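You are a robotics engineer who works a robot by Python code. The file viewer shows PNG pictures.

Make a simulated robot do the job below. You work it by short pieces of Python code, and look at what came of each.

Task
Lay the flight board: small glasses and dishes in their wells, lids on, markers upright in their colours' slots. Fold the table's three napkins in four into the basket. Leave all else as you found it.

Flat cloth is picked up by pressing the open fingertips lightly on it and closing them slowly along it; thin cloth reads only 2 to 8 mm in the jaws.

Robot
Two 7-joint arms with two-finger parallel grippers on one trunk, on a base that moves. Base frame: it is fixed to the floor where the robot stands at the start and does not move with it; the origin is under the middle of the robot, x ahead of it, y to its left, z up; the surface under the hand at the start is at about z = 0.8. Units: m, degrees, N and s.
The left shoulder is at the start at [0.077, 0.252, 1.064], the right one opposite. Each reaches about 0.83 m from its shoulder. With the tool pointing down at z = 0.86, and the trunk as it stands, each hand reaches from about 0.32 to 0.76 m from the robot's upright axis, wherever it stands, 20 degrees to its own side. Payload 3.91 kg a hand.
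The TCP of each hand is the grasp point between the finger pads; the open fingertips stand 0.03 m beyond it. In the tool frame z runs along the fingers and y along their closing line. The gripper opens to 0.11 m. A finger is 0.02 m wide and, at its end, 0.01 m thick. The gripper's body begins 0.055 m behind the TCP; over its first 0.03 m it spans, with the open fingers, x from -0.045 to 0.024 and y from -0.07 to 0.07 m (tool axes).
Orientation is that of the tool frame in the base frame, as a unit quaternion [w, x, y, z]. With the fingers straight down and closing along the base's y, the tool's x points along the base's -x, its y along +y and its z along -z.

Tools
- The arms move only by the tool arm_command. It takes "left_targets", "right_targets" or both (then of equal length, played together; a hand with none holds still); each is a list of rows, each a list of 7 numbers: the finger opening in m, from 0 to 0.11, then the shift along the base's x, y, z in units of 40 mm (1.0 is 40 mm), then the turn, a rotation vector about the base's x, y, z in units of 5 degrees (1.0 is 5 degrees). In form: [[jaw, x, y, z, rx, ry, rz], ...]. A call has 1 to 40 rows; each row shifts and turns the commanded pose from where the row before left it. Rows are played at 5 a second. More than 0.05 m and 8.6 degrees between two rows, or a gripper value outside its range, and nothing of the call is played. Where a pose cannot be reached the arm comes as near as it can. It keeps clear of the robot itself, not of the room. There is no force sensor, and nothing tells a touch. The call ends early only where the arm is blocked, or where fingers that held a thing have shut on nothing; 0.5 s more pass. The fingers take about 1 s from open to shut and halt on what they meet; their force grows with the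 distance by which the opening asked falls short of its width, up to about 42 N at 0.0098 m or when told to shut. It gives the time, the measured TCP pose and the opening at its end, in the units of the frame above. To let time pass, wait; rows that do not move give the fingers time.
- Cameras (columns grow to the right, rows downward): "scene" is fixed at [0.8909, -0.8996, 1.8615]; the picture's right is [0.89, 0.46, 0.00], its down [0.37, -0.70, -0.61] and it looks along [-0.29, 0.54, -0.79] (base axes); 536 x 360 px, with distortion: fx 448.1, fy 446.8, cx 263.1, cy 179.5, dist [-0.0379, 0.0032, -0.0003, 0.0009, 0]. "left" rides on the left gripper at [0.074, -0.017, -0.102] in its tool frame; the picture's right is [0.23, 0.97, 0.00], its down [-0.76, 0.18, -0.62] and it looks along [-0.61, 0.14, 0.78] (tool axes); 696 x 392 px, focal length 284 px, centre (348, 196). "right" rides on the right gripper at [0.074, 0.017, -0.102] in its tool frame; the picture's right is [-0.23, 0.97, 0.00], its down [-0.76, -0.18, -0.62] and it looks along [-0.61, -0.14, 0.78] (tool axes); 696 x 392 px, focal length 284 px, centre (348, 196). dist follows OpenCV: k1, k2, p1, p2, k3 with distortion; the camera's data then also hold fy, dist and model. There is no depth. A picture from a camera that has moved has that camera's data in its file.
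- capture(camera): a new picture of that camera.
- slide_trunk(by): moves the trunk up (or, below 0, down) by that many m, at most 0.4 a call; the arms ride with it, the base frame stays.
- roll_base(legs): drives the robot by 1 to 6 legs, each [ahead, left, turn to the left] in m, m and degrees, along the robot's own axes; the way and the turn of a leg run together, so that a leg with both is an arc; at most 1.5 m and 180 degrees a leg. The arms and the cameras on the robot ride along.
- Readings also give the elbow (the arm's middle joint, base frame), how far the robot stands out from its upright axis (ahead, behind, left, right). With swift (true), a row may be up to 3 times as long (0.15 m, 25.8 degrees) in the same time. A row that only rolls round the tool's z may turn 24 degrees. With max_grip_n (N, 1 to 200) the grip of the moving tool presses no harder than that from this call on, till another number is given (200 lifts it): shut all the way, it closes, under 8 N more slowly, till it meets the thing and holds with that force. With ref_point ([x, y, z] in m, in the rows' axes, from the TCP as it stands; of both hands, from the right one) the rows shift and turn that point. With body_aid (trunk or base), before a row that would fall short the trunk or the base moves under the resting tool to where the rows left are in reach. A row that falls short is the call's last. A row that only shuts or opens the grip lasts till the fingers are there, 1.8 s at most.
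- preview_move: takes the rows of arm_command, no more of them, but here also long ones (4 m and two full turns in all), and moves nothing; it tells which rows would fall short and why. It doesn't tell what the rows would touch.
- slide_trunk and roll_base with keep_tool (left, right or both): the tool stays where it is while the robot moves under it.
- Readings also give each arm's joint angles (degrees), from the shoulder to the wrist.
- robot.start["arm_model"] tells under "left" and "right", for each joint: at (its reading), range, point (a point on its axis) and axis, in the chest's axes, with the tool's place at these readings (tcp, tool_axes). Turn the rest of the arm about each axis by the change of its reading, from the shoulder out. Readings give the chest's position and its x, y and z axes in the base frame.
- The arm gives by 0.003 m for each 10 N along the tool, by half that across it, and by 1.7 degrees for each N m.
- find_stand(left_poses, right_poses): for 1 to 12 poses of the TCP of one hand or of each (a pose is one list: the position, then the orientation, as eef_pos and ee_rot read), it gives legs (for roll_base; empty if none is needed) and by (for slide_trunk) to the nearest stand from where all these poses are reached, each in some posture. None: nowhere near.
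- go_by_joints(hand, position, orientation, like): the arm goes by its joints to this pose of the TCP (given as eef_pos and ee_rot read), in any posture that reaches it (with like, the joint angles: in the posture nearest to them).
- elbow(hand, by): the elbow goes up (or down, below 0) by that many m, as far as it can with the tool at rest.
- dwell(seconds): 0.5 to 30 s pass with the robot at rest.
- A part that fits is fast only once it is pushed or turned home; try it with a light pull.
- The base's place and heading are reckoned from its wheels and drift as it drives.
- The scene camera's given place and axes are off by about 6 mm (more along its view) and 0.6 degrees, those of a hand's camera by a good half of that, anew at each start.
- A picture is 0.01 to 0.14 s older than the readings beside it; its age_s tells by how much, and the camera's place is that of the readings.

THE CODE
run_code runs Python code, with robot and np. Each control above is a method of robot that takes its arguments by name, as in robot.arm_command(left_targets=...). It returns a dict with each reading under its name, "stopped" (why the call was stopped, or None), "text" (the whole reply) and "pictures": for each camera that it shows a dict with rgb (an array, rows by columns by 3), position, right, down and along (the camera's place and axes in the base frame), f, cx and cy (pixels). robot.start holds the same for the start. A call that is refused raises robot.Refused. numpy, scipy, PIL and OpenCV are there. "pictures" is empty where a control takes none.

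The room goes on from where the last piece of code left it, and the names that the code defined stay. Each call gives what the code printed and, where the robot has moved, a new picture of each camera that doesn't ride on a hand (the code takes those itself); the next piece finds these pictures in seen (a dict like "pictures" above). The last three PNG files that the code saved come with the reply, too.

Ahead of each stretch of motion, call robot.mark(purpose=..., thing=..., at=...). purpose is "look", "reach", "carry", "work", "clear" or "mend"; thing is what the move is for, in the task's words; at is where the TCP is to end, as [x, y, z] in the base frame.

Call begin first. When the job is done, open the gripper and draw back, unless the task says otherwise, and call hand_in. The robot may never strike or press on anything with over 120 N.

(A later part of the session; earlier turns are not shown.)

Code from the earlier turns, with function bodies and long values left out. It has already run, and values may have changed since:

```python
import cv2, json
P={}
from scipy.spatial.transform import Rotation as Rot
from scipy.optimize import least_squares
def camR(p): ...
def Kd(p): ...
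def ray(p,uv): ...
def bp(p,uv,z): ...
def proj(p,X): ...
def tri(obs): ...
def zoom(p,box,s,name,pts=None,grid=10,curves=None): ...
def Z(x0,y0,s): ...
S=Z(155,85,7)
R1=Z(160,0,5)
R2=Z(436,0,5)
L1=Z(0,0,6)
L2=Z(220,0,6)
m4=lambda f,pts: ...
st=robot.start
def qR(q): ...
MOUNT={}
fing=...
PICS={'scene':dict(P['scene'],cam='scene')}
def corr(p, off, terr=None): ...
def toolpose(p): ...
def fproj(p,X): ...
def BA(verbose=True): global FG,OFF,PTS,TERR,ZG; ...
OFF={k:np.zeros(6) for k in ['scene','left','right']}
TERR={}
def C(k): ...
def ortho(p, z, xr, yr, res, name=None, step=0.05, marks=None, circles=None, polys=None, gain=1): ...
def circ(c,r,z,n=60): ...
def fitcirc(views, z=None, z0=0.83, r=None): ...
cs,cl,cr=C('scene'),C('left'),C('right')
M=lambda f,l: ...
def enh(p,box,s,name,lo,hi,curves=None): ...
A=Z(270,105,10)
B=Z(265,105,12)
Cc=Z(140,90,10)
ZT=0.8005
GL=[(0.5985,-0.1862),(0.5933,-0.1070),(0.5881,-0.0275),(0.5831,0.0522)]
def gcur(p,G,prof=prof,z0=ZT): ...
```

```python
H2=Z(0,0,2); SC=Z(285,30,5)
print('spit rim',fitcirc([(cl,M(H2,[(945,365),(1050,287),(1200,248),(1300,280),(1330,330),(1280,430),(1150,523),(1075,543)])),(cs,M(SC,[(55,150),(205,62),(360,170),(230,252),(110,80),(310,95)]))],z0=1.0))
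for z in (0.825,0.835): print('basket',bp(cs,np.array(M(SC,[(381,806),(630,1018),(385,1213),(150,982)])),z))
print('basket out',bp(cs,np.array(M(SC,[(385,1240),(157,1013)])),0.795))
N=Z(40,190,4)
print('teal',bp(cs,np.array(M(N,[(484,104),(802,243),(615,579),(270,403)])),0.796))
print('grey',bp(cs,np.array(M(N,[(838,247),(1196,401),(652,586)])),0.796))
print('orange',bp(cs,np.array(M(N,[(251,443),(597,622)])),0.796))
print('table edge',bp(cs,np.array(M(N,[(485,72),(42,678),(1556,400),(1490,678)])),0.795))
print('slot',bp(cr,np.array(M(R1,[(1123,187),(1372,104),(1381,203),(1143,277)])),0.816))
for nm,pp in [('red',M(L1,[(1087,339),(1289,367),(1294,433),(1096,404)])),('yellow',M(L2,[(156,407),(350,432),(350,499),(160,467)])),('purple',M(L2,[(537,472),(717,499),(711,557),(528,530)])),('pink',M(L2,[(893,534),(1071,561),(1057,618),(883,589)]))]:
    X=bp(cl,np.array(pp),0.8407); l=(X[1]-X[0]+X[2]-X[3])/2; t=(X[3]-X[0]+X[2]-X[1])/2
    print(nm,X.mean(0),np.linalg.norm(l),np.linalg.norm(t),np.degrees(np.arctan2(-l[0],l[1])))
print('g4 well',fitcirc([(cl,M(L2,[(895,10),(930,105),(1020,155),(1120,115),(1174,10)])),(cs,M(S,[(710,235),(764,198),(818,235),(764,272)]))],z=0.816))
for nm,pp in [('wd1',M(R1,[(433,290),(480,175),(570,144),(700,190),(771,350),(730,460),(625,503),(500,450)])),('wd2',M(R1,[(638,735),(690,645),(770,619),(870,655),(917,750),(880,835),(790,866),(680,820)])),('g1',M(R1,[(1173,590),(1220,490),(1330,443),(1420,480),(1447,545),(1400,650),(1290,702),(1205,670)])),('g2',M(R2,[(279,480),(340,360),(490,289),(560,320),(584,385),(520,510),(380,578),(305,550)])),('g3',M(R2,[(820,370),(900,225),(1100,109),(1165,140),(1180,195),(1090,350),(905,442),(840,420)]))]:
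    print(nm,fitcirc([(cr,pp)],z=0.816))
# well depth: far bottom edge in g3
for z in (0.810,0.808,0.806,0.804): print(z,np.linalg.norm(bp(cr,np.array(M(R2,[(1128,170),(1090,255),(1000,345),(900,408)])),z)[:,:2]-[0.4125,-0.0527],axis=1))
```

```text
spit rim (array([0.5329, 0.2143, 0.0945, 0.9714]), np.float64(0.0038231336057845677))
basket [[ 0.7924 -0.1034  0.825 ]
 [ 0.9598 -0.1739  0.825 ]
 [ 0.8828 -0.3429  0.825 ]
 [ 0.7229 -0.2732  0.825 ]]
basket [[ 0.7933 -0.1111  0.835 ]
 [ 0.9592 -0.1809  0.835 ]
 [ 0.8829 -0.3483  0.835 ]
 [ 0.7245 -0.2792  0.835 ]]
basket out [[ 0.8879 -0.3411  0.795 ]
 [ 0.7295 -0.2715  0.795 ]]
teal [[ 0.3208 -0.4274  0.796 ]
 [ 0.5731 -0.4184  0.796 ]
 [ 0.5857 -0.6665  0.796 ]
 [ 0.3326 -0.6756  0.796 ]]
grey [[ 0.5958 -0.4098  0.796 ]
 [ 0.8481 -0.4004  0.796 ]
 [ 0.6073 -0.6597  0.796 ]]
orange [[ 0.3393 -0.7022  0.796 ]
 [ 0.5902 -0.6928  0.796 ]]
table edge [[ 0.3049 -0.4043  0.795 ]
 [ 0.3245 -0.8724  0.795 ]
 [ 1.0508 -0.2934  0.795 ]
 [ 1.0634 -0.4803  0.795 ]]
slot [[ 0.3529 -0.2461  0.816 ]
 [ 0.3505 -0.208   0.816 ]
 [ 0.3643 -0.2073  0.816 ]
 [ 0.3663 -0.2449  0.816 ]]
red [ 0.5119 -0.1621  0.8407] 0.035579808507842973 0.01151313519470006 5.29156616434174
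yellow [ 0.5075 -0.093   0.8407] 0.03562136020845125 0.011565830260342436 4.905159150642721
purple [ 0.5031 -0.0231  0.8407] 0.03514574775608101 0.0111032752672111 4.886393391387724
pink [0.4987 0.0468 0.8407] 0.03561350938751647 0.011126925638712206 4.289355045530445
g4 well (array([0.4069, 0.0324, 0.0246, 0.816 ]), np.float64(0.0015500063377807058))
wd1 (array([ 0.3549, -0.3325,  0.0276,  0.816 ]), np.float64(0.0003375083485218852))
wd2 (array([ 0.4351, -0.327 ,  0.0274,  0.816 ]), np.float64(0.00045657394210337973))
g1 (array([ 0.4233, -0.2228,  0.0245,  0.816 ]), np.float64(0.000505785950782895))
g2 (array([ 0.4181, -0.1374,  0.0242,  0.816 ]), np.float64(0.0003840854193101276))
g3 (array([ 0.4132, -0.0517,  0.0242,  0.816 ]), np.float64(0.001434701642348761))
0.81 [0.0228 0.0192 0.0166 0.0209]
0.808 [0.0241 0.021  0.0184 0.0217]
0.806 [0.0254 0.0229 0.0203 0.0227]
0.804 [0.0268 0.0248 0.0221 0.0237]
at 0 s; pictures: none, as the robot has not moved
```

```python
R0=Rot.from_quat([0,1,0,0])  # fingers down, closing along y
def Ry(yaw,tilt=0,tilt_dir=0):
    # yaw about z; tilt: fingertips lean toward azimuth tilt_dir
    r=Rot.from_euler('z',yaw,degrees=True)*R0
    if tilt:
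        a=np.radians(tilt_dir); ax=np.array([np.sin(a),-np.cos(a),0])
        r=Rot.from_rotvec(ax*np.radians(tilt))*r
    return r
def q4(r): x,y,z,w=r.as_quat(); return [w,x,y,z]
LAST=dict(robot.start); CMD={}
def sync(h=None,jaw=None):
    for k in ([h] if h else ['left','right']):
        j=CMD[k][2] if k in CMD else 0.11
        CMD[k]=[np.array(LAST[k+'_eef_pos'],float),qR(LAST[k+'_ee_rot']),j]
sync()
def W(p=None,r=None,j=None,v=0.035,w=7.0,blend=0.03,n=None): return dict(p=None if p is None else np.array(p,float),r=r,j=j,v=v,w=w,blend=blend,n=n)
def plan(start,wps):
    # returns list of (pos,rot,jaw) per row; corners are rounded
    P_=[start[0]];R_=[start[1]];J_=[start[2]];T=[]
    for w in wps:
        p=P_[-1] if w['p'] is None else w['p']; r=R_[-1] if w['r'] is None else w['r']; j=J_[-1] if w['j'] is None else w['j']
        t=max(np.linalg.norm(p-P_[-1])/w['v'],np.degrees((r*R_[-1].inv()).magnitude())/w['w'],0.3)
        if w['n']: t=w['n']
        P_.append(p);R_.append(r);J_.append(j);T.append(t)
    tt=np.r_[0,np.cumsum(T)]
    def lin(t):
        i=min(max(np.searchsorted(tt,t,side='right')-1,0),len(T)-1); s=(t-tt[i])/T[i]
        return P_[i]+(P_[i+1]-P_[i])*s, Rot.from_rotvec((R_[i+1]*R_[i].inv()).as_rotvec()*s)*R_[i], J_[i]+(J_[i+1]-J_[i])*s
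    def at(t):
        p,r,j=lin(t)
        for i in range(1,len(T)):
            b=wps[i-1]['blend']
            if not b: continue
            va=(P_[i]-P_[i-1])/T[i-1]; vb=(P_[i+1]-P_[i])/T[i]
            h=min(b/max(np.linalg.norm(va),np.linalg.norm(vb),1e-6),T[i-1]*.5,T[i]*.5)
            if abs(t-tt[i])<h:
                s=(t-tt[i]+h)/(2*h); p=(1-s)**2*(P_[i]-va*h)+2*s*(1-s)*P_[i]+s*s*(P_[i]+vb*h)
        return p,r,j
    n=int(np.ceil(tt[-1]-1e-6))
    return [at(tt[-1]*k/n) for k in range(1,n+1)]
def torows(start,poses):
    rows=[];p0,r0=start[0],start[1]
    for p,r,j in poses:
        rows.append([float(np.clip(j,0,0.11))]+list((p-p0)/0.04)+list(np.degrees((r*r0.inv()).as_rotvec())/5)); p0,r0=p,r
    return [[float(a) for a in r] for r in rows]
def show(r,hs=('left','right')):
    for h in hs:
        e=np.array(r[h+'_eef_pos'])-CMD[h][0]; er=np.degrees((qR(r[h+'_ee_rot'])*CMD[h][1].inv()).as_rotvec())
        print(h,'pos',np.array(r[h+'_eef_pos']),'err mm',(e*1000).round(1),'rot err',er.round(1),'grip',r[h+'_grip_width'],'q',r[h+'_joint angles'],'elbow',r[h+'_elbow'])
    print('t',r['t'],'stopped',r['stopped'],'trunk',r['trunk travel left (down, up)'])
def play(L=None,R=None,preview=False,**kw):
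    global LAST
    ps={h:x for h,x in (('left',L),('right',R)) if x is not None}
    n=max(len(x) for x in ps.values())
    for h in ps: ps[h]=list(ps[h])+[ps[h][-1]]*(n-len(ps[h]))
    if preview:
        k=int(np.ceil(n/40)); idx=sorted(set(list(range(k-1,n,k))+[n-1]))[-40:]
        r=robot.preview_move(**{h+'_targets':torows(CMD[h],[ps[h][i] for i in idx]) for h in ps}); print(r['text']); return r
    for i in range(0,n,40):
        r=robot.arm_command(**{h+'_targets':torows(CMD[h],ps[h][i:i+40]) for h in ps},**kw); LAST=r
        for h in ps: CMD[h]=list(ps[h][min(i+39,n-1)])
        if r['stopped']:
            print('STOPPED',r['text']); break
    show(r,list(ps)); return r
def go(L=None,R=None,**kw):
    return play(plan(CMD['left'],L) if L else None,plan(CMD['right'],R) if R else None,**kw)
BY=3.7
WG=[(0.4233,-0.2226),(0.4179,-0.1374),(0.4125,-0.0525),(0.4070,0.0324)]
WD=[(0.3549,-0.3325),(0.4351,-0.3270)]
SL={'purple':(0.3585,-0.2266),'red':(0.353,-0.1417),'pink':(0.3475,-0.0568),'yellow':(0.342,0.028)}
go(L=[W((0.36,0.27,1.09))],R=[W((0.45,-0.15,0.97),Ry(50)),W((*GL[3],0.93),Ry(90+BY)),W((*GL[3],0.85)),W((*GL[3],0.92)),W((*WG[3],0.92)),W((*WG[3],0.856)),W((*SL['yellow'],0.85)),W((*SL['pink'],0.85)),W((*SL['purple'],0.85)),W((*WD[0],0.85),Ry(45))],preview=True);
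```

```text
every row is in reach
at 0 s; pictures: scene
```

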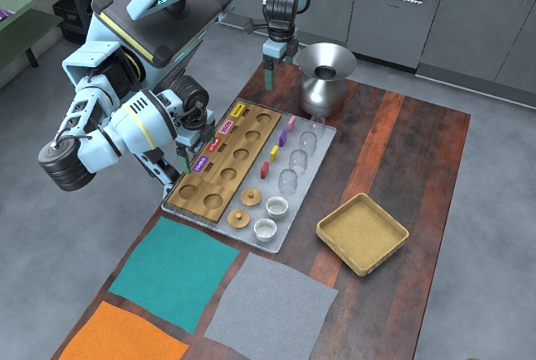

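```python
def box(t,Rm,xr,yr,zr):
    c=[np.array([x,y,z]) for x in xr for y in yr for z in zr]
    E=[(a,b) for i,a in enumerate(c) for b in c[i+1:] if (a!=b).sum()==1]
    return [np.array([t+Rm@a,t+Rm@b]) for a,b in E]
cv=[]
for h in ['left','right']:
    Rm=qR(st[h+'_ee_rot']).as_matrix(); t=np.array(st[h+'_eef_pos'])
    cv+=[fproj(cs,e) for e in box(t,Rm,(-.045,.024),(-.07,.07),(-.085,-.055))]
    cv+=[fproj(cs,np.array([t+Rm@[0,0,0.03],t+Rm@[0,0,-0.19]]))]
zoom(cs,(230,0,330,100),10,'a.png',curves=cv)
zoom(cs,(140,70,240,180),10,'b.png',curves=cv)
```

```text
at 0 s; pictures: a.png, b.png
```

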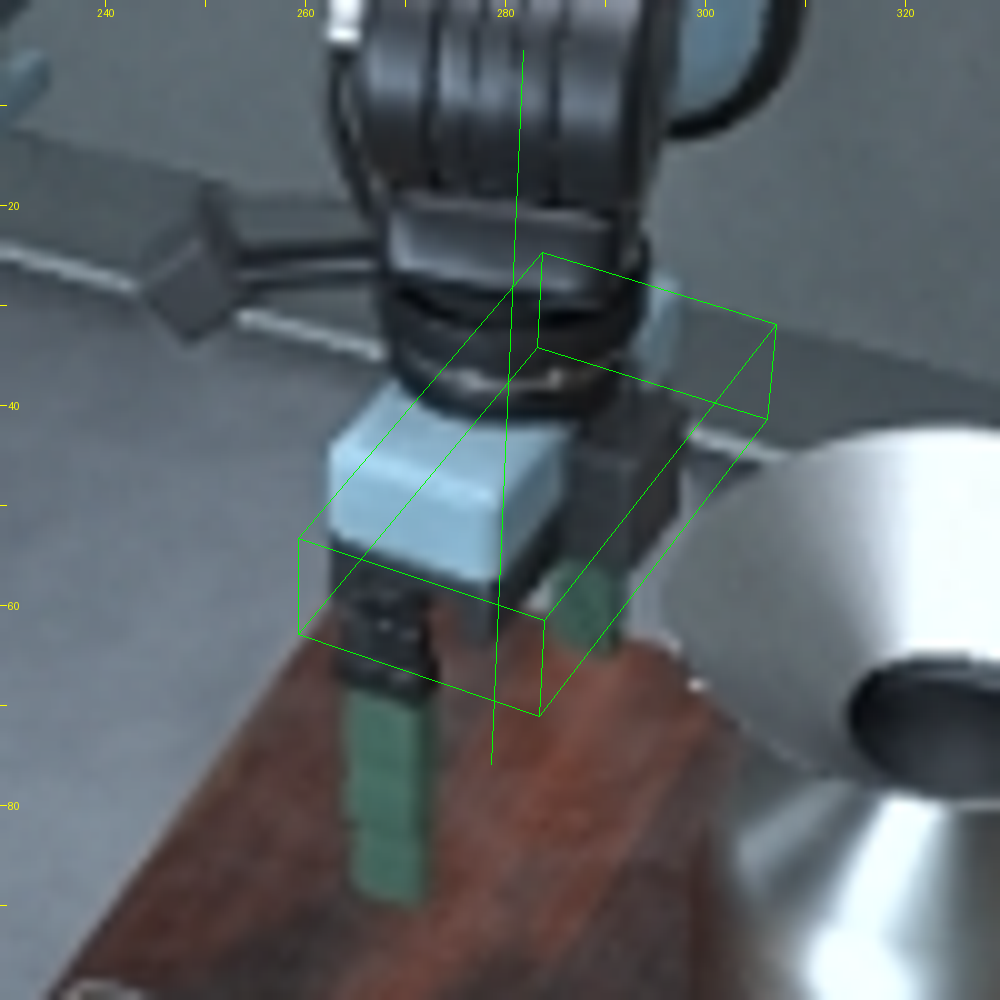

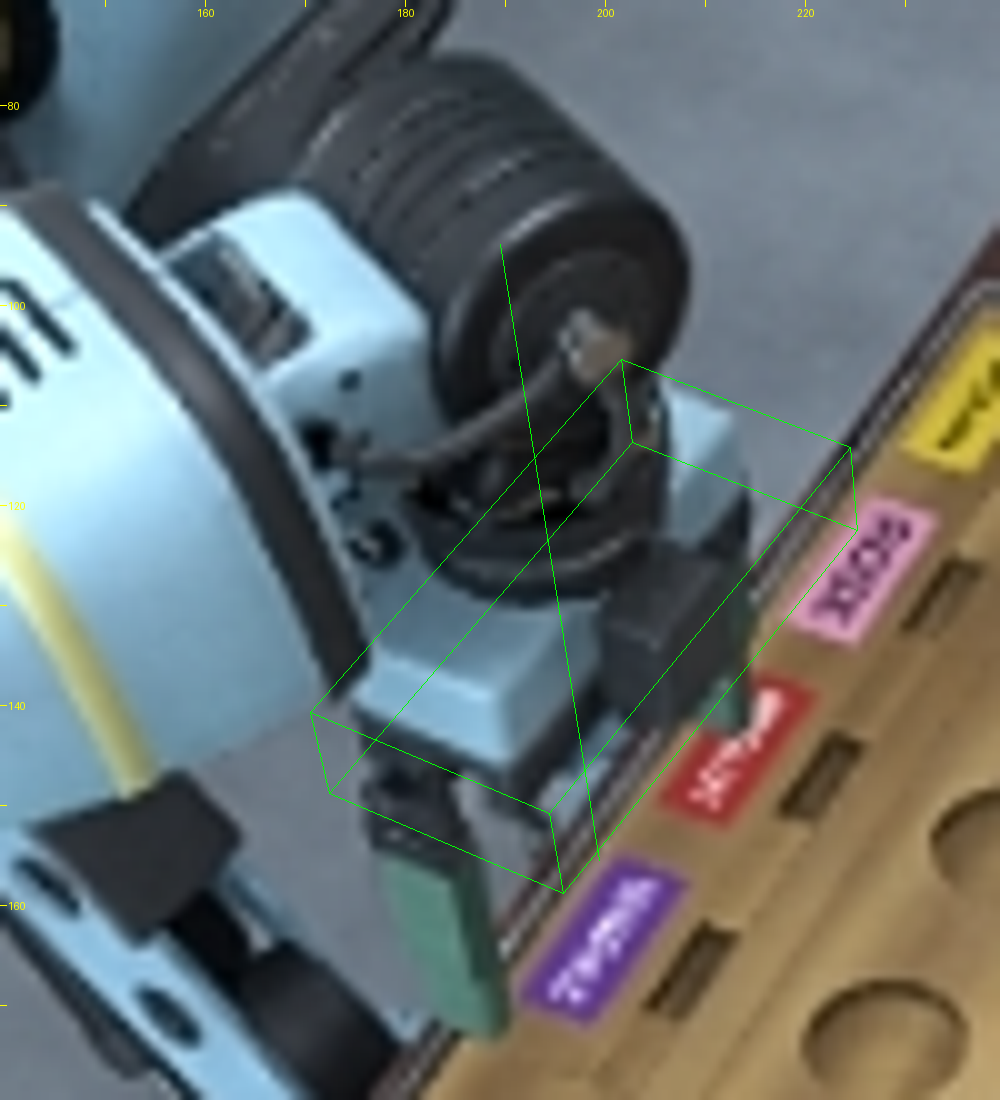

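```python
NP=[0]
def cap(h,name=None):
    p=dict(robot.capture(camera=h)['pictures'][h],cam=h)
    if name is None: NP[0]+=1; name='%s%d'%(h[0],NP[0])
    PICS[name]=p; p['name']=name
    return C(name)
def save(p,name,s=2,curves=None):
    h,w=p['rgb'].shape[:2]; zoom(p,(0,0,w,h),s,name,grid=20,curves=curves)
RG=Ry(90+BY)
robot.mark(purpose='reach',thing='small glass',at=[*GL[0],0.85])
go(L=[W((0.37,0.26,1.09),v=0.03)],R=[W((0.52,-0.22,0.955),Ry(62),0.09),W((*GL[0],0.925),RG,0.082,v=0.025)])
p=cap('right'); 
save(p,'a.png',curves=gcur(p,GL,[(0.0212,0),(0.023,0.077)])+[fproj(p,circ(w,0.0243,0.816)) for w in WG])
save(p,'b.png')
pl=cap('left'); save(pl,'c.png')
```

```text
left pos [0.3699 0.2602 1.0902] err mm [-0.1  0.2  0.2] rot err [-0.1  0.1 -0.1] grip 0.11 q [153.1, 58.3, -83.9, 121.5, -57.4, 108.3, -110.5] elbow [0.2459, 0.5199, 1.1701]
right pos [ 0.5981 -0.1866  0.9248] err mm [-0.4 -0.4 -0.2] rot err [-0.   0.2  0. ] grip 0.082 q [127.1, 31.2, -89.2, 80.2, 93.7, -94.1, -44.6] elbow [0.3761, -0.3989, 1.091]
t 3.4 stopped None trunk [-0.327, 0.188]
at 3 s; pictures: scene, a.png, b.png, c.png
```

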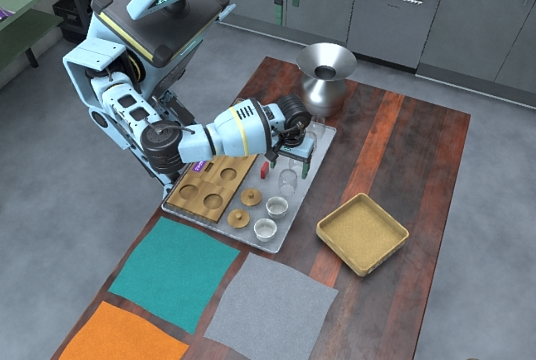

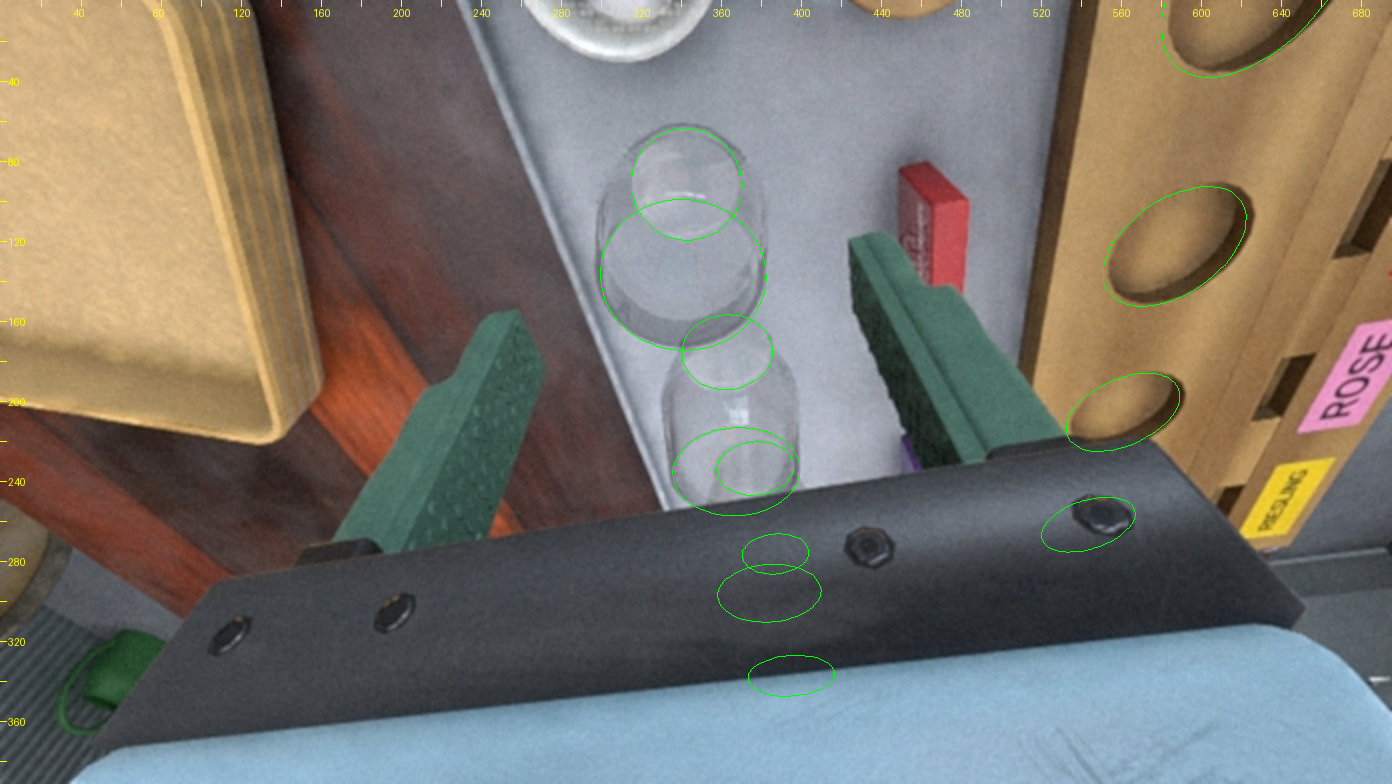

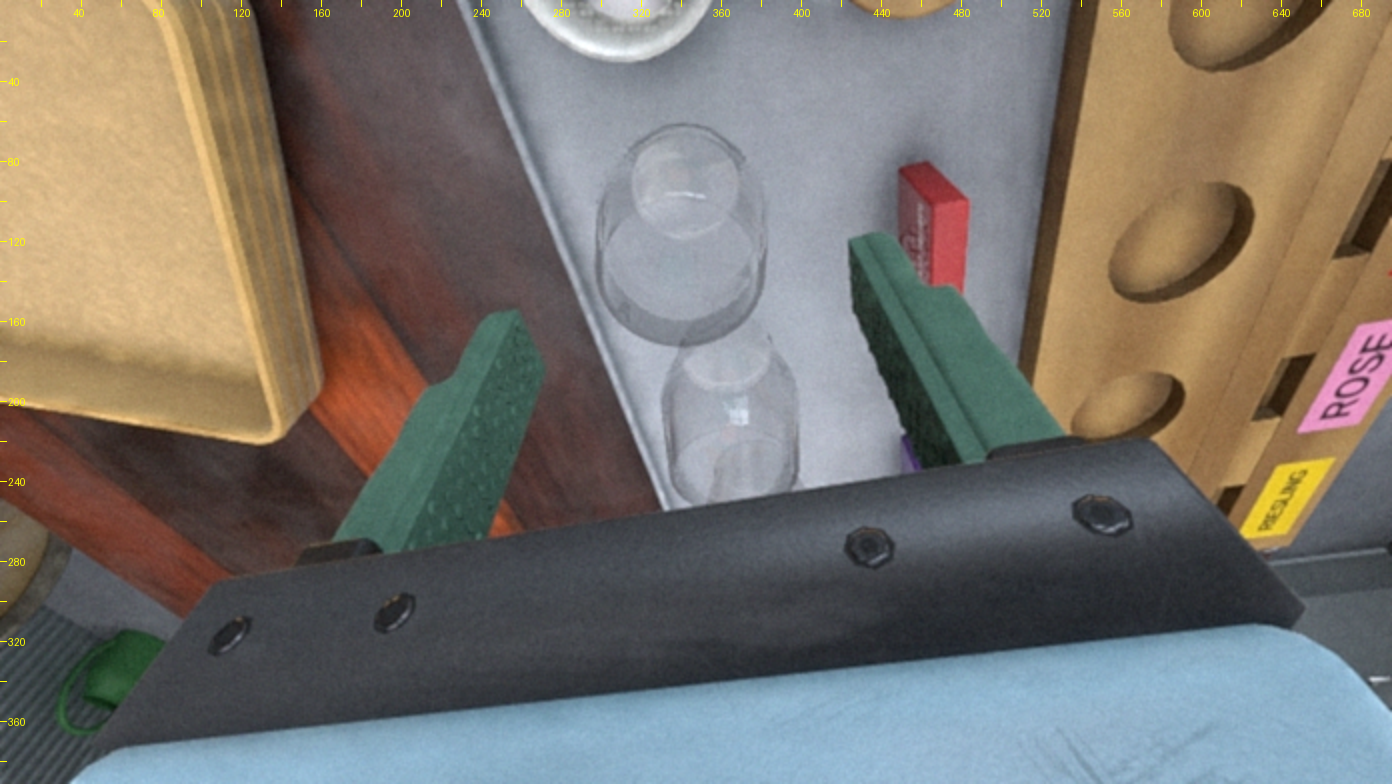

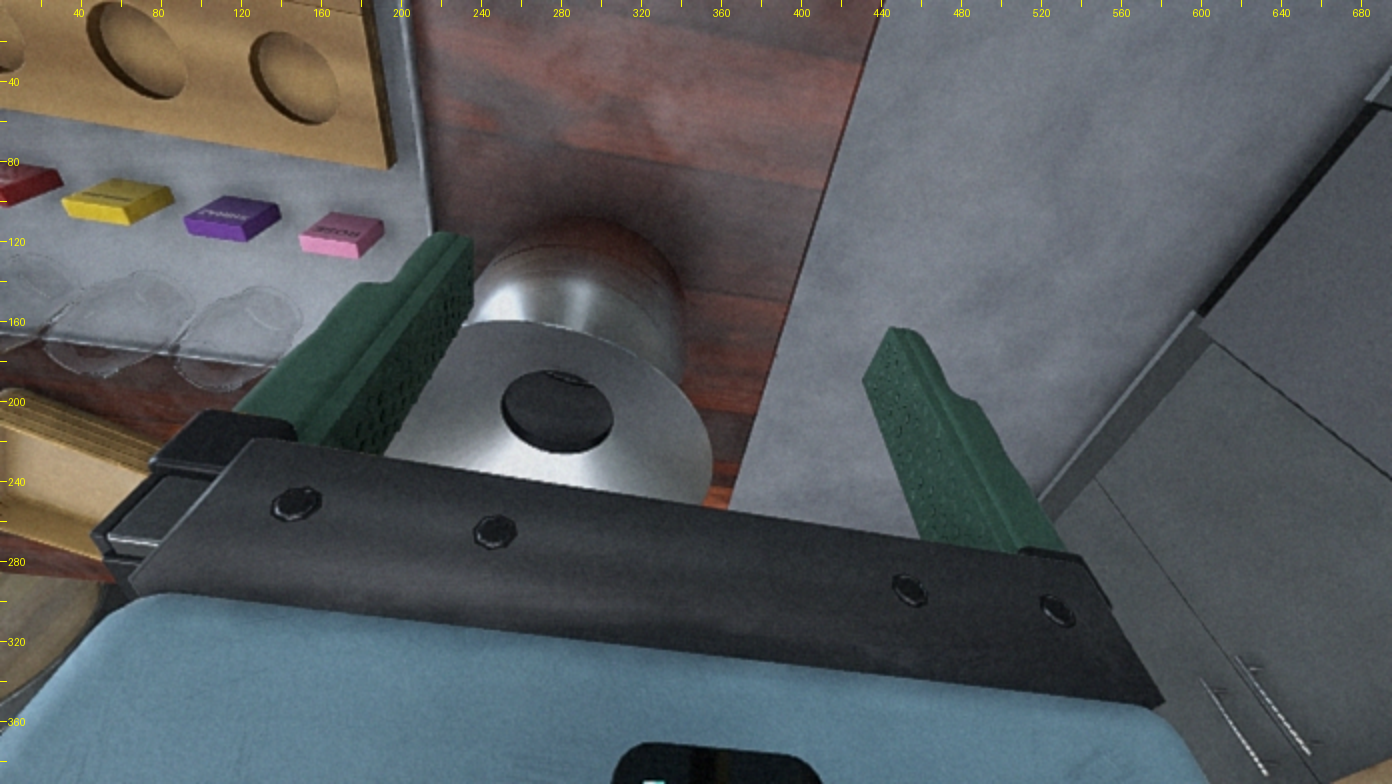

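```python
from scipy.ndimage import map_coordinates, gaussian_filter
BM=dict(x=0.4233,y=-0.2226,yaw=np.radians(3.7),z=0.816,s=0.0851,rg=0.0243,rd=0.0275,ad1=-0.0754,ad2=0.005,bd=-0.105,
        a_s=-0.065,ha=0.007,hb=0.019,af=0.045,an=-0.115,br=-0.160,bl=0.300,al=-0.094,la=0.014,lb=0.031)
def b2w(ab,m=None):
    m=m or BM; ab=np.atleast_2d(ab); c,s=np.cos(m['yaw']),np.sin(m['yaw'])
    return np.c_[m['x']+c*ab[:,0]-s*ab[:,1],m['y']+s*ab[:,0]+c*ab[:,1],np.full(len(ab),m['z'])]
def w2b(X,m=None):
    m=m or BM; X=np.atleast_2d(X); c,s=np.cos(m['yaw']),np.sin(m['yaw']); d=X[:,:2]-[m['x'],m['y']]
    return np.c_[c*d[:,0]+s*d[:,1],-s*d[:,0]+c*d[:,1]]
def elements(m):
    E={}
    for i in range(4):
        b=i*m['s']
        E['g%d'%i]=('c',0,b,m['rg'])
        for nm,ac,ha,hb in (('s',m['a_s'],m['ha'],m['hb']),('l',m['al'],m['la'],m['lb'])):
            E[nm+'%d+a'%i]=('a',ac+ha,b-hb,b+hb); E[nm+'%d-a'%i]=('a',ac-ha,b-hb,b+hb)
            E[nm+'%d+b'%i]=('b',b+hb,ac-ha,ac+ha); E[nm+'%d-b'%i]=('b',b-hb,ac-ha,ac+ha)
    E['d0']=('c',m['ad1'],m['bd'],m['rd']);E['d1']=('c',m['ad2'],m['bd'],m['rd'])
    E['ef']=('a',m['af'],m['br'],m['bl']);E['en']=('a',m['an'],m['br'],m['bl'])
    E['er']=('b',m['br'],m['an'],m['af']);E['el']=('b',m['bl'],m['an'],m['af'])
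    return E
def samples(e,ds=0.003):
    if e[0]=='c':
        a=np.linspace(0,2*np.pi,int(2*np.pi*e[3]/ds),endpoint=False); n=np.c_[np.cos(a),np.sin(a)]; return np.array(e[1:3])+e[3]*n,n
    if e[3]-e[2]>0.1: ds=0.008
    t=np.arange(e[2]+0.0025,e[3]-0.002,ds)
    if e[0]=='a': return np.c_[np.full(len(t),e[1]),t],np.tile([1.,0],(len(t),1))
    return np.c_[t,np.full(len(t),e[1])],np.tile([0,1.],(len(t),1))
def edist(e,ab):
    if e[0]=='c': return np.hypot(ab[:,0]-e[1],ab[:,1]-e[2])-e[3]
    return ab[:,0]-e[1] if e[0]=='a' else ab[:,1]-e[1]
def gmask(p):
    g=p['rgb'].astype(int); h,w=g.shape[:2]
    m=((g[...,1]>g[...,0]+8)&(g[...,1]>=g[...,2])).astype(np.uint8)
    m=cv2.morphologyEx(m,cv2.MORPH_OPEN,np.ones((3,3),np.uint8))
    poly=np.array([(40,392),(100,285),(150,266),(548,205),(605,205),(668,290),(696,392)])
    if p['cam']=='left': poly[:,0]=698-poly[:,0]
    cv2.fillPoly(m,[poly],1)
    return cv2.dilate(m,np.ones((7,7),np.uint8))>0
def find_edges(name,rng=5,skip=(),mask=None):
    p=C(name); g=gaussian_filter(p['rgb'].astype(float),(0.7,0.7,0)); M_=gmask(p)
    if mask is not None: M_=M_|mask
    out={}
    for k,e in elements(BM).items():
        if any(k.startswith(s) for s in skip): continue
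        ab,n=samples(e); X=b2w(ab)
        ok=((X-p['position'])@p['along'])>0.03
        uv=fproj(p,X); tg=fproj(p,b2w(ab+1e-4*np.c_[-n[:,1],n[:,0]]))-uv; nn=np.c_[tg[:,1],-tg[:,0]]; nn/=np.linalg.norm(nn,axis=1)[:,None]
        un=fproj(p,b2w(ab+1e-4*n))-uv; sc=(un*nn).sum(1)/1e-4; nn*=np.sign(sc)[:,None]; sc=np.abs(sc)
        res=[]
        for u,d,s_,o in zip(uv,nn,sc,ok):
            if not(o and 6<u[0]<689 and 6<u[1]<385) or M_[int(u[1]),int(u[0])] or s_<500: continue
            t=np.arange(-rng-1,rng+1.01,.25); td=np.array([-d[1],d[0]])
            pr=sum(np.stack([map_coordinates(g[...,c],[u[1]+t*d[1]+o_*td[1],u[0]+t*d[0]+o_*td[0]],order=1,mode='nearest') for c in range(3)],1) for o_ in(-1,0,1))/3
            dv=pr[4:]-pr[:-4]; tt=t[2:-2]
            if k[0] in 'gd': gr=dv.mean(1)*1.7   # darker inside the well
            elif k[0]=='s': gr=dv.mean(1)*1.7*(1 if '+' in k else -1)
            elif k[0]=='e':
                w=dv[:,0]-dv[:,2]; gr=(dv.mean(1)+w)*(1 if k in('en','er') else -1)
            else: gr=np.linalg.norm(dv,axis=1)
            i=np.argmax(gr*np.exp(-(tt/rng)**2*.5))
            if 0<i<len(gr)-1 and gr[i]>7:
                res.append(np.r_[u+d*tt[i],s_,gr[i]])
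        if len(res)>=3: out[k]=np.array(res)
    return out
def fbp(p,uv,z):
    v=np.c_[(uv-[p['cx'],p['cy']])/p['f'],np.ones(len(uv))]@camR(p); return p['position']+v*((z-p['position'][2])/v[:,2])[:,None]
def eres(p,ed,m,E):
    return np.concatenate([edist(E[k],w2b(fbp(p,a[:,:2],m['z']),m))*a[:,2] for k,a in ed.items()])
EDG={}
def locate(name,skip=(),mask=None,pic='a.png',rngs=(7,4,2.5)):
    p0=PICS[name]; E=elements(BM); TERR.setdefault(name,np.zeros(6))
    for rng in rngs:
        ed=find_edges(name,rng,skip,mask)
        f=lambda x:np.r_[eres(corr(p0,OFF[p0['cam']],x),ed,BM,E)/1.0,x/[.003,.003,.003,.004,.004,.005]]
        s=least_squares(f,TERR[name],x_scale=0.003,loss='cauchy',f_scale=0.8); TERR[name]=s.x
    EDG[name]=ed; r=s.fun[:-6]
    print(name,'terr mm',(s.x[:3]*1000).round(1),'deg',np.degrees(s.x[3:]).round(2),'n',len(r),'med',np.median(np.abs(r)).round(2))
    if pic:
        q=C(name); zoom(q,(0,0,696,300),2,pic,pts=None,grid=20,curves=[fproj(q,b2w(samples(e)[0])) for e in E.values() if ((b2w(samples(e)[0])-q['position'])@q['along']).min()>0.03])
    return s.x
locate('right',pic='a.png'); locate('r1',pic='b.png');
```

```text
right terr mm [-0.8  0.7 -1.6] deg [ 0.01 -0.39  0.02] n 387 med 0.22
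r1 terr mm [-0.1  1.9  0.7] deg [-0.05 -0.58  0.06] n 211 med 0.23
at 3 s; pictures: a.png, b.png
```

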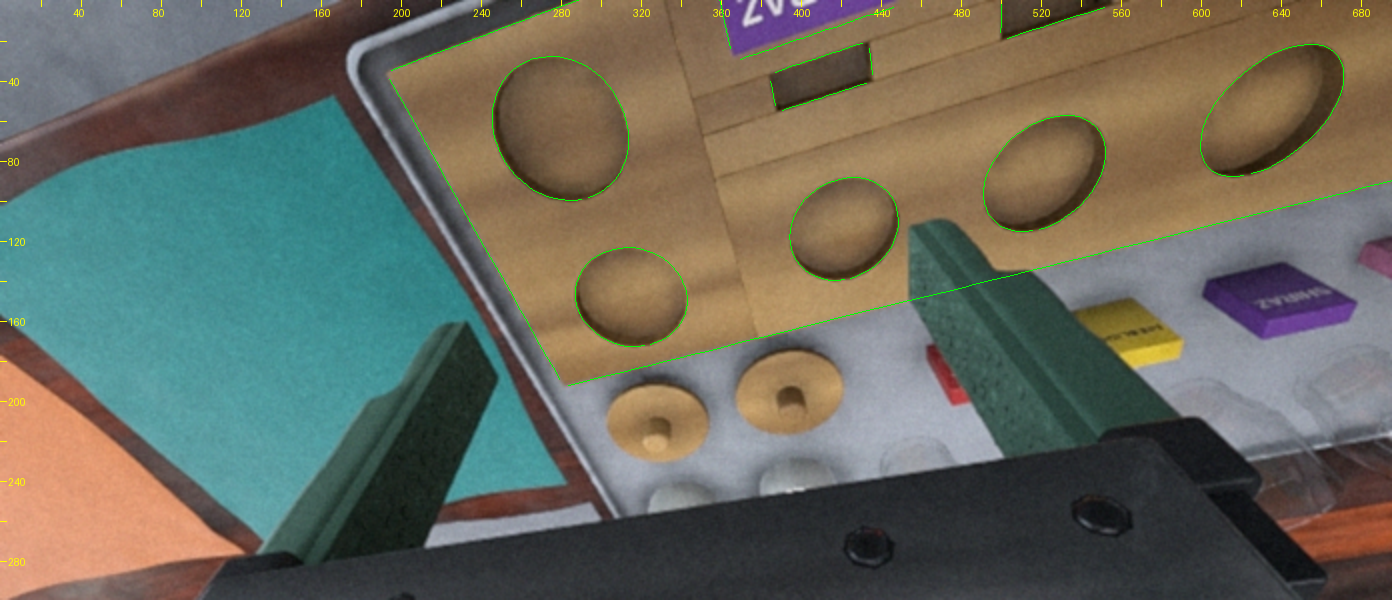

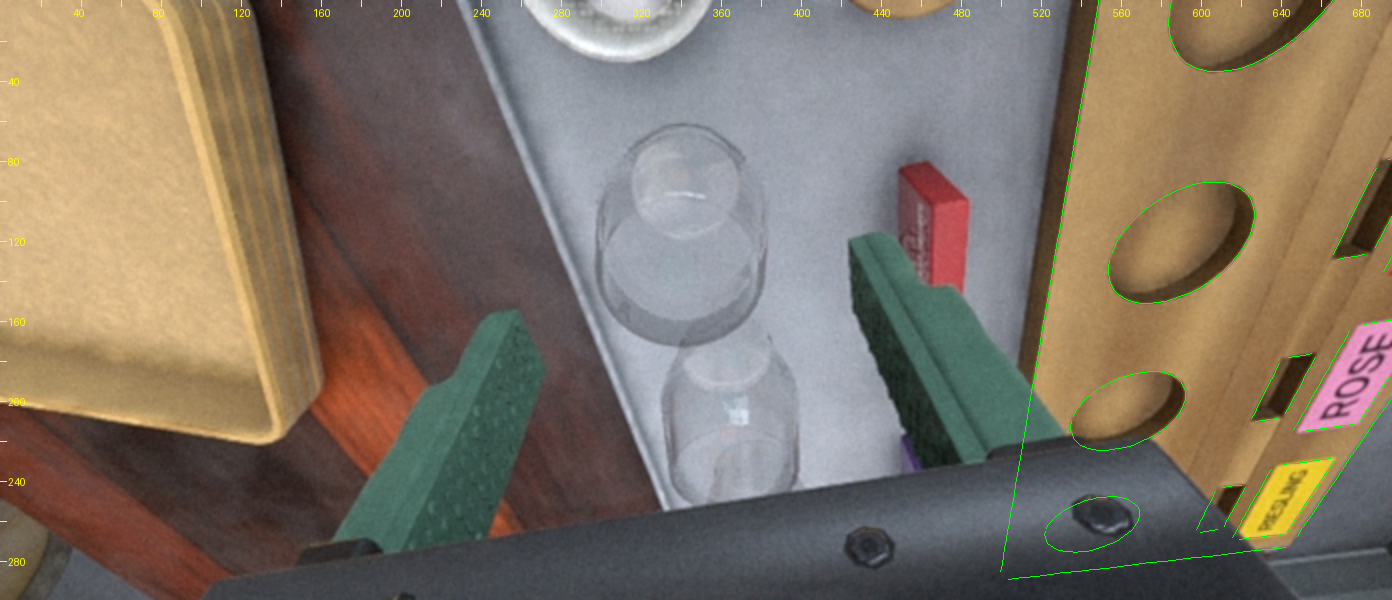

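```python
def fres(h,off):
    base=dict(P[h],position=MOUNT[h][0],right=MOUNT[h][1][0],down=MOUNT[h][1][1],along=MOUNT[h][1][2])
    q=corr(base,off)
    return np.array([fproj(q,[sx*(.01+FG[0]),sy*(w/2+FG[1]),.03+FG[2]])[0]-uv for (sx,sy),w,uv in fing[h]]).ravel()
OFF0={k:v.copy() for k,v in OFF.items()}; BM0=dict(BM)
def joint(names,free=('s','rg','rd','ad1','ad2','bd','a_s','ha','hb','af','an','br','bl','al','la','lb','z','yaw'),h='right'):
    sg={k:0.003 for k in free}; sg.update(s=0.0002,z=0.002,yaw=0.005)
    x0=np.r_[[BM[k] for k in free],OFF[h],np.concatenate([TERR[n] for n in names])]
    nf=len(free)
    def f(x):
        m=dict(BM); m.update(zip(free,x[:nf])); E=elements(m); off=x[nf:nf+6]; r=[]
        for i,n in enumerate(names):
            te=x[nf+6+6*i:nf+12+6*i]
            e=eres(corr(PICS[n],off,te),EDG[n],m,E); e=np.sign(e)*np.sqrt(0.64*np.log1p(e*e/0.64))
            r+=[e/1.0,te/[.002,.002,.002,.005,.005,.005]]
        r+=[np.array([(m[k]-BM0[k])/sg[k] for k in free]),fres(h,off)/0.4,(off-OFF0[h])/[.002,.002,.002,.004,.004,.004]]
        return np.concatenate(r)
    s=least_squares(f,x0,x_scale=0.003); x=s.x
    BM.update(zip(free,x[:nf])); OFF[h]=x[nf:nf+6]
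    for i,n in enumerate(names): TERR[n]=x[nf+6+6*i:nf+12+6*i]
    print({k:round(float(v),4) for k,v in BM.items()}); print('off',OFF[h],'fing',fres(h,OFF[h]).round(1))
    for n in names: print(n,(TERR[n][:3]*1000).round(1),np.degrees(TERR[n][3:]).round(2))
joint(['right','r1'])
p=C('r1')
print('foot',fitcirc([(p,M(H2,[(630,152),(655,130),(685,124),(720,133),(745,160)]))],z=ZT,r=0.0212))
print('rim',fitcirc([(p,M(H2,[(598,272),(620,320),(680,346),(740,320),(766,265)]))],z=ZT+0.077))
enh(p,(280,50,400,190),9,'a.png',70,210,curves=gcur(p,GL[:1],[(0.0212,0),(0.0275,0.035),(0.023,0.077)]))
```

```text
{'x': 0.4233, 'y': -0.2226, 'yaw': 0.0636, 'z': 0.8165, 's': 0.0851, 'rg': 0.0244, 'rd': 0.0274, 'ad1': -0.0751, 'ad2': 0.0051, 'bd': -0.1052, 'a_s': -0.065, 'ha': 0.007, 'hb': 0.019, 'af': 0.0449, 'an': -0.1151, 'br': -0.1605, 'bl': 0.3, 'al': -0.095, 'la': 0.0135, 'lb': 0.0311}
off [ 0.0041 -0.0023  0.007  -0.0009 -0.0004 -0.0026] fing [ 0.   0.4 -0.4 -0.5 -0.  -0.5  0.4  0.6]
right [-0.5  0.5 -0.6] [ 0.13 -0.21 -0.03]
r1 [0.  1.8 0.1] [-0.08 -0.25 -0.01]
foot (array([ 0.5989, -0.1872,  0.02  ,  0.8005]), np.float64(0.0019866189673902884))
rim (array([ 0.5991, -0.1866,  0.023 ,  0.8775]), np.float64(0.0007728645683446472))
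at 3 s; pictures: a.png
```

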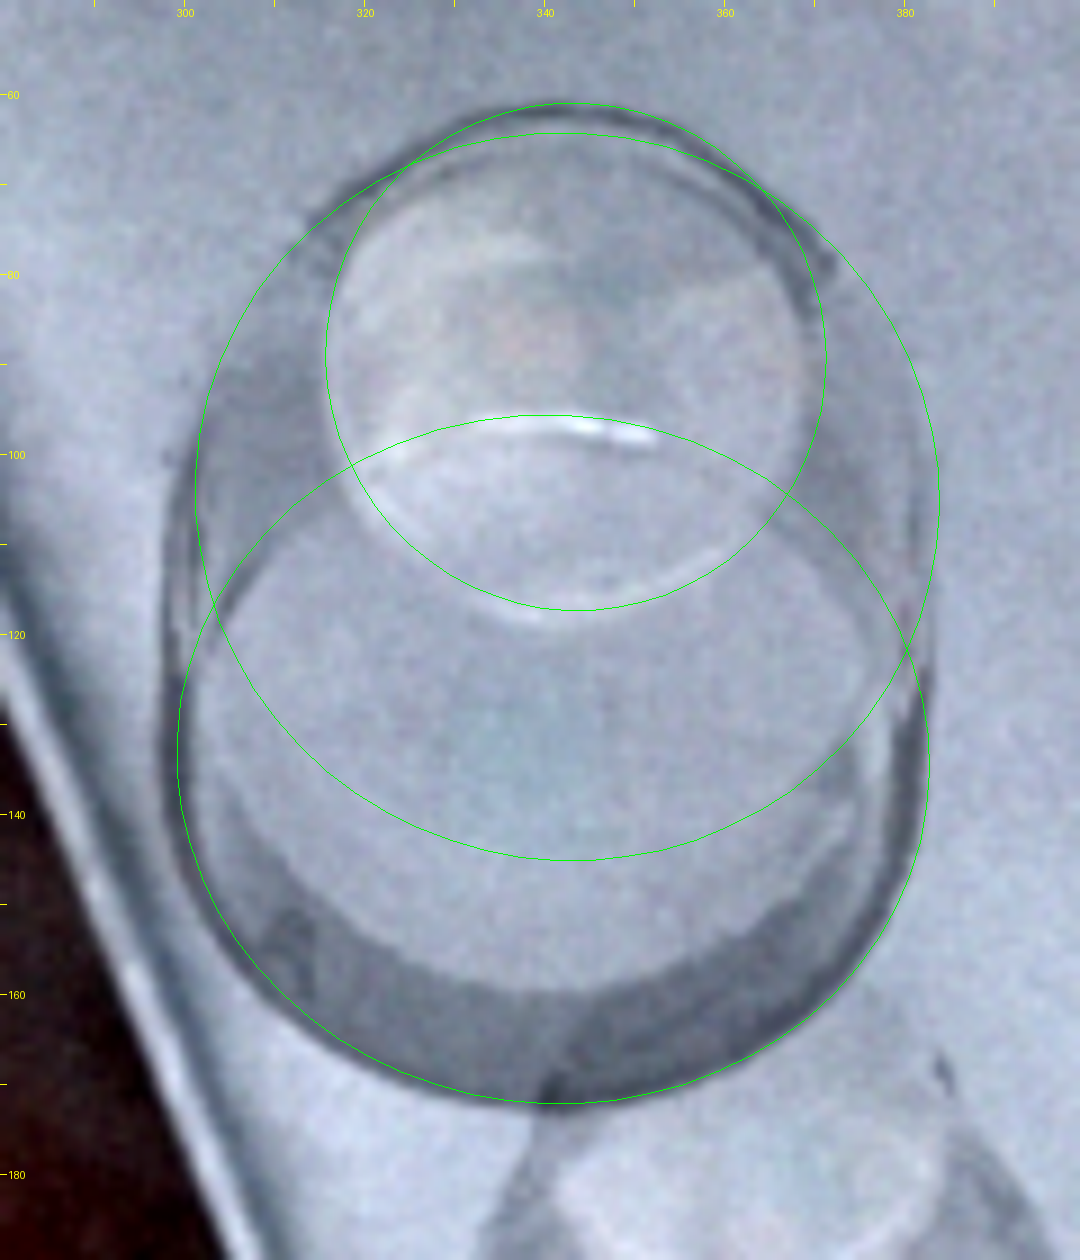

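```python
g=np.array([0.5994,-0.1878])
go(R=[W((*g,0.90),j=0.080,v=0.02),W((*g,0.850),j=0.072,v=0.015),W(j=0.0,n=1)],max_grip_n=10)
p=cap('right'); save(p,'a.png')
```

```text
right pos [ 0.5999 -0.1882  0.8501] err mm [ 0.5 -0.4  0.1] rot err [-0.1  0.2  0. ] grip 0.064 q [121.1, 31.3, -92.5, 80.2, 89.8, -87.0, -44.8] elbow [0.3758, -0.399, 1.0569]
t 5.0 stopped None trunk [-0.327, 0.188]
at 5 s; pictures: scene, a.png
```

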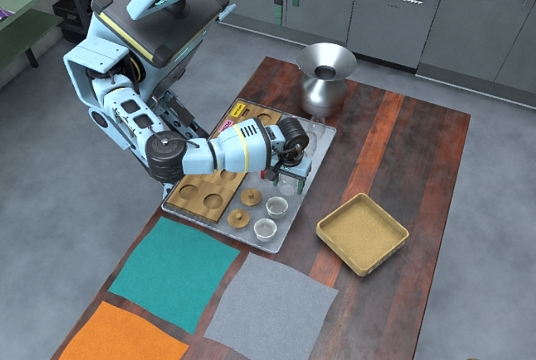

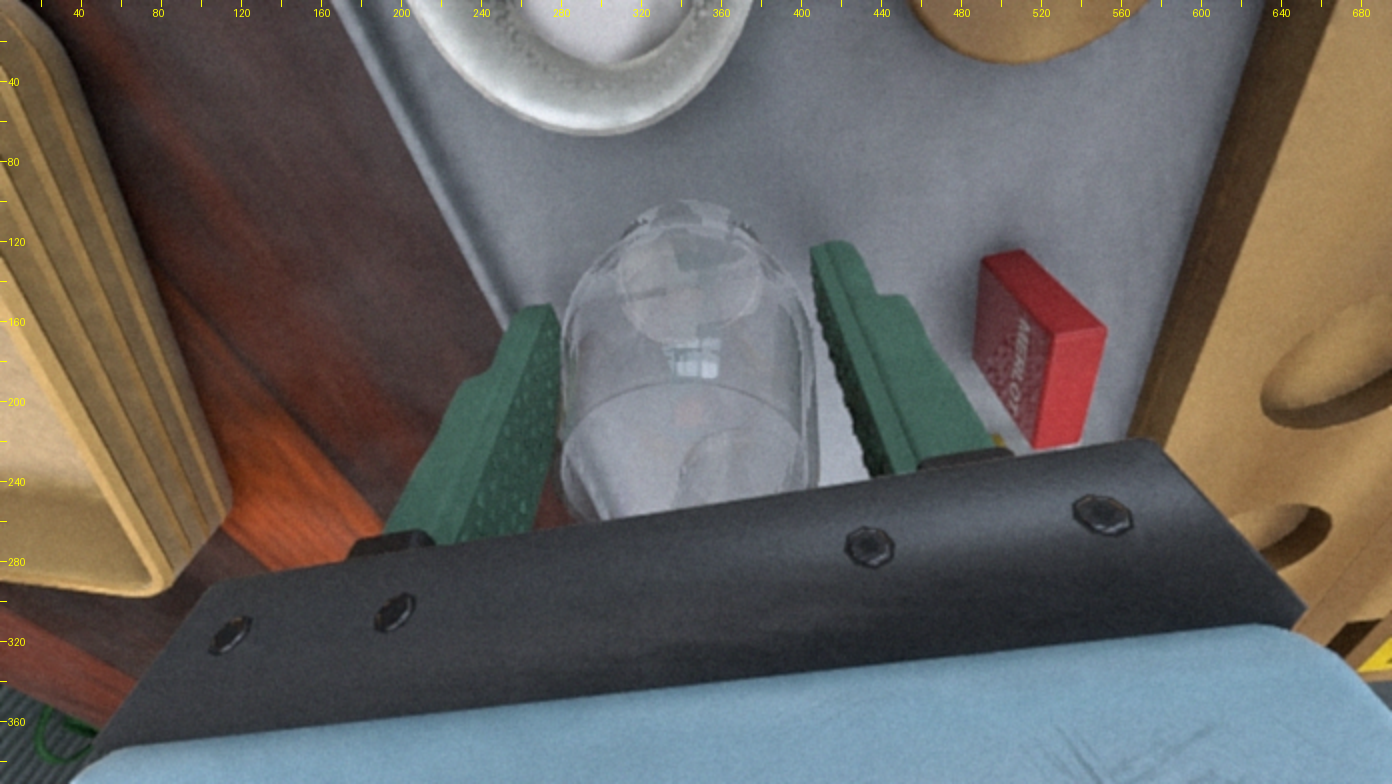

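```python
def hold(h,j,n=1,after=None):
    s=after[-1] if after else CMD[h]
    return (after or [])+[(s[0],s[1],j)]*n
play(R=hold('right',0.0),max_grip_n=10)
p=cap('right'); save(p,'a.png')
```

```text
right pos [ 0.5998 -0.1881  0.85  ] err mm [ 0.4 -0.3  0. ] rot err [-0.1  0.2  0. ] grip 0.0556 q [121.1, 31.3, -92.5, 80.3, 89.7, -87.0, -44.8] elbow [0.3761, -0.4001, 1.057]
t 5.8 stopped None trunk [-0.327, 0.188]
at 6 s; pictures: scene, a.png
```

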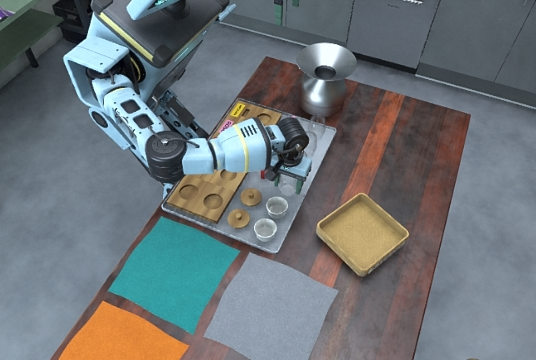

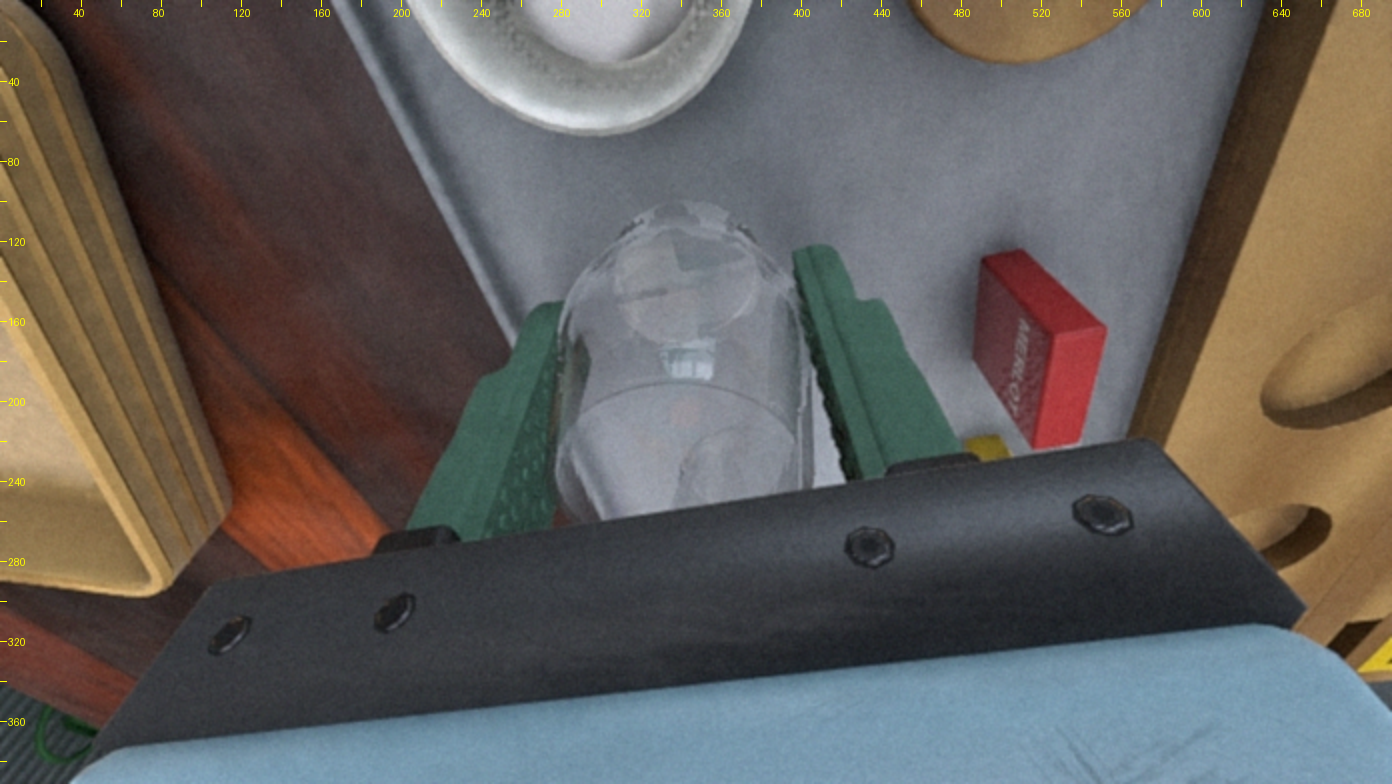

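```python
def wg(i): return b2w([0,i*BM['s']])[0,:2]
GRAB=np.array(LAST['right_eef_pos'])
w=wg(0)-[0,0.0015]
robot.mark(purpose='carry',thing='small glass',at=[*w,0.856])
go(R=[W((*g,0.915),v=0.022,blend=0.025),W((*w,0.915),v=0.035,blend=0.03),W((*w,0.876),v=0.018)])
p=cap('right'); n=p['name']; locate(n,skip=('g0',),pic='a.png'); p=C(n)
def truetool(n):
    t,Rm=toolpose(PICS[n]); te=TERR[n]; return t+te[:3],Rot.from_rotvec(te[3:]).as_matrix()@Rm
def tcirc(n,c,r,z):
    t,Rm=truetool(n); return circ(c,r,z)@Rm.T+t
def gl_over(n,name,c=(0,0),zb=0.0495):
    p=C(n)
    cv=[fproj(p,tcirc(n,c,r,zb-h)) for r,h in [(0.0212,0),(0.028,0.037),(0.023,0.077)]]+[fproj(p,circ(wg(i),BM['rg'],BM['z'])) for i in range(4)]
    enh(p,(260,60,430,260),6,name,30,210,curves=cv)
gl_over(n,'b.png'); print(truetool(n)[0],wg(0))
enh(p,(260,60,430,260),6,'c.png',30,210)
```

```text
right pos [ 0.423  -0.2246  0.8762] err mm [-0.3 -0.5  0.2] rot err [-0. -0.  0.] grip 0.0556 q [122.7, 54.5, -90.4, 125.4, 90.4, -89.9, -22.7] elbow [0.2939, -0.5049, 1.067]
t 8.5 stopped None trunk [-0.327, 0.188]
r5 terr mm [ 1.5  0.9 -1.4] deg [-0.24 -0.03  0.14] n 157 med 0.27
[ 0.4241 -0.2249  0.8749] [ 0.4233 -0.2226]
at 8 s; pictures: scene, a.png, b.png, c.png
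```

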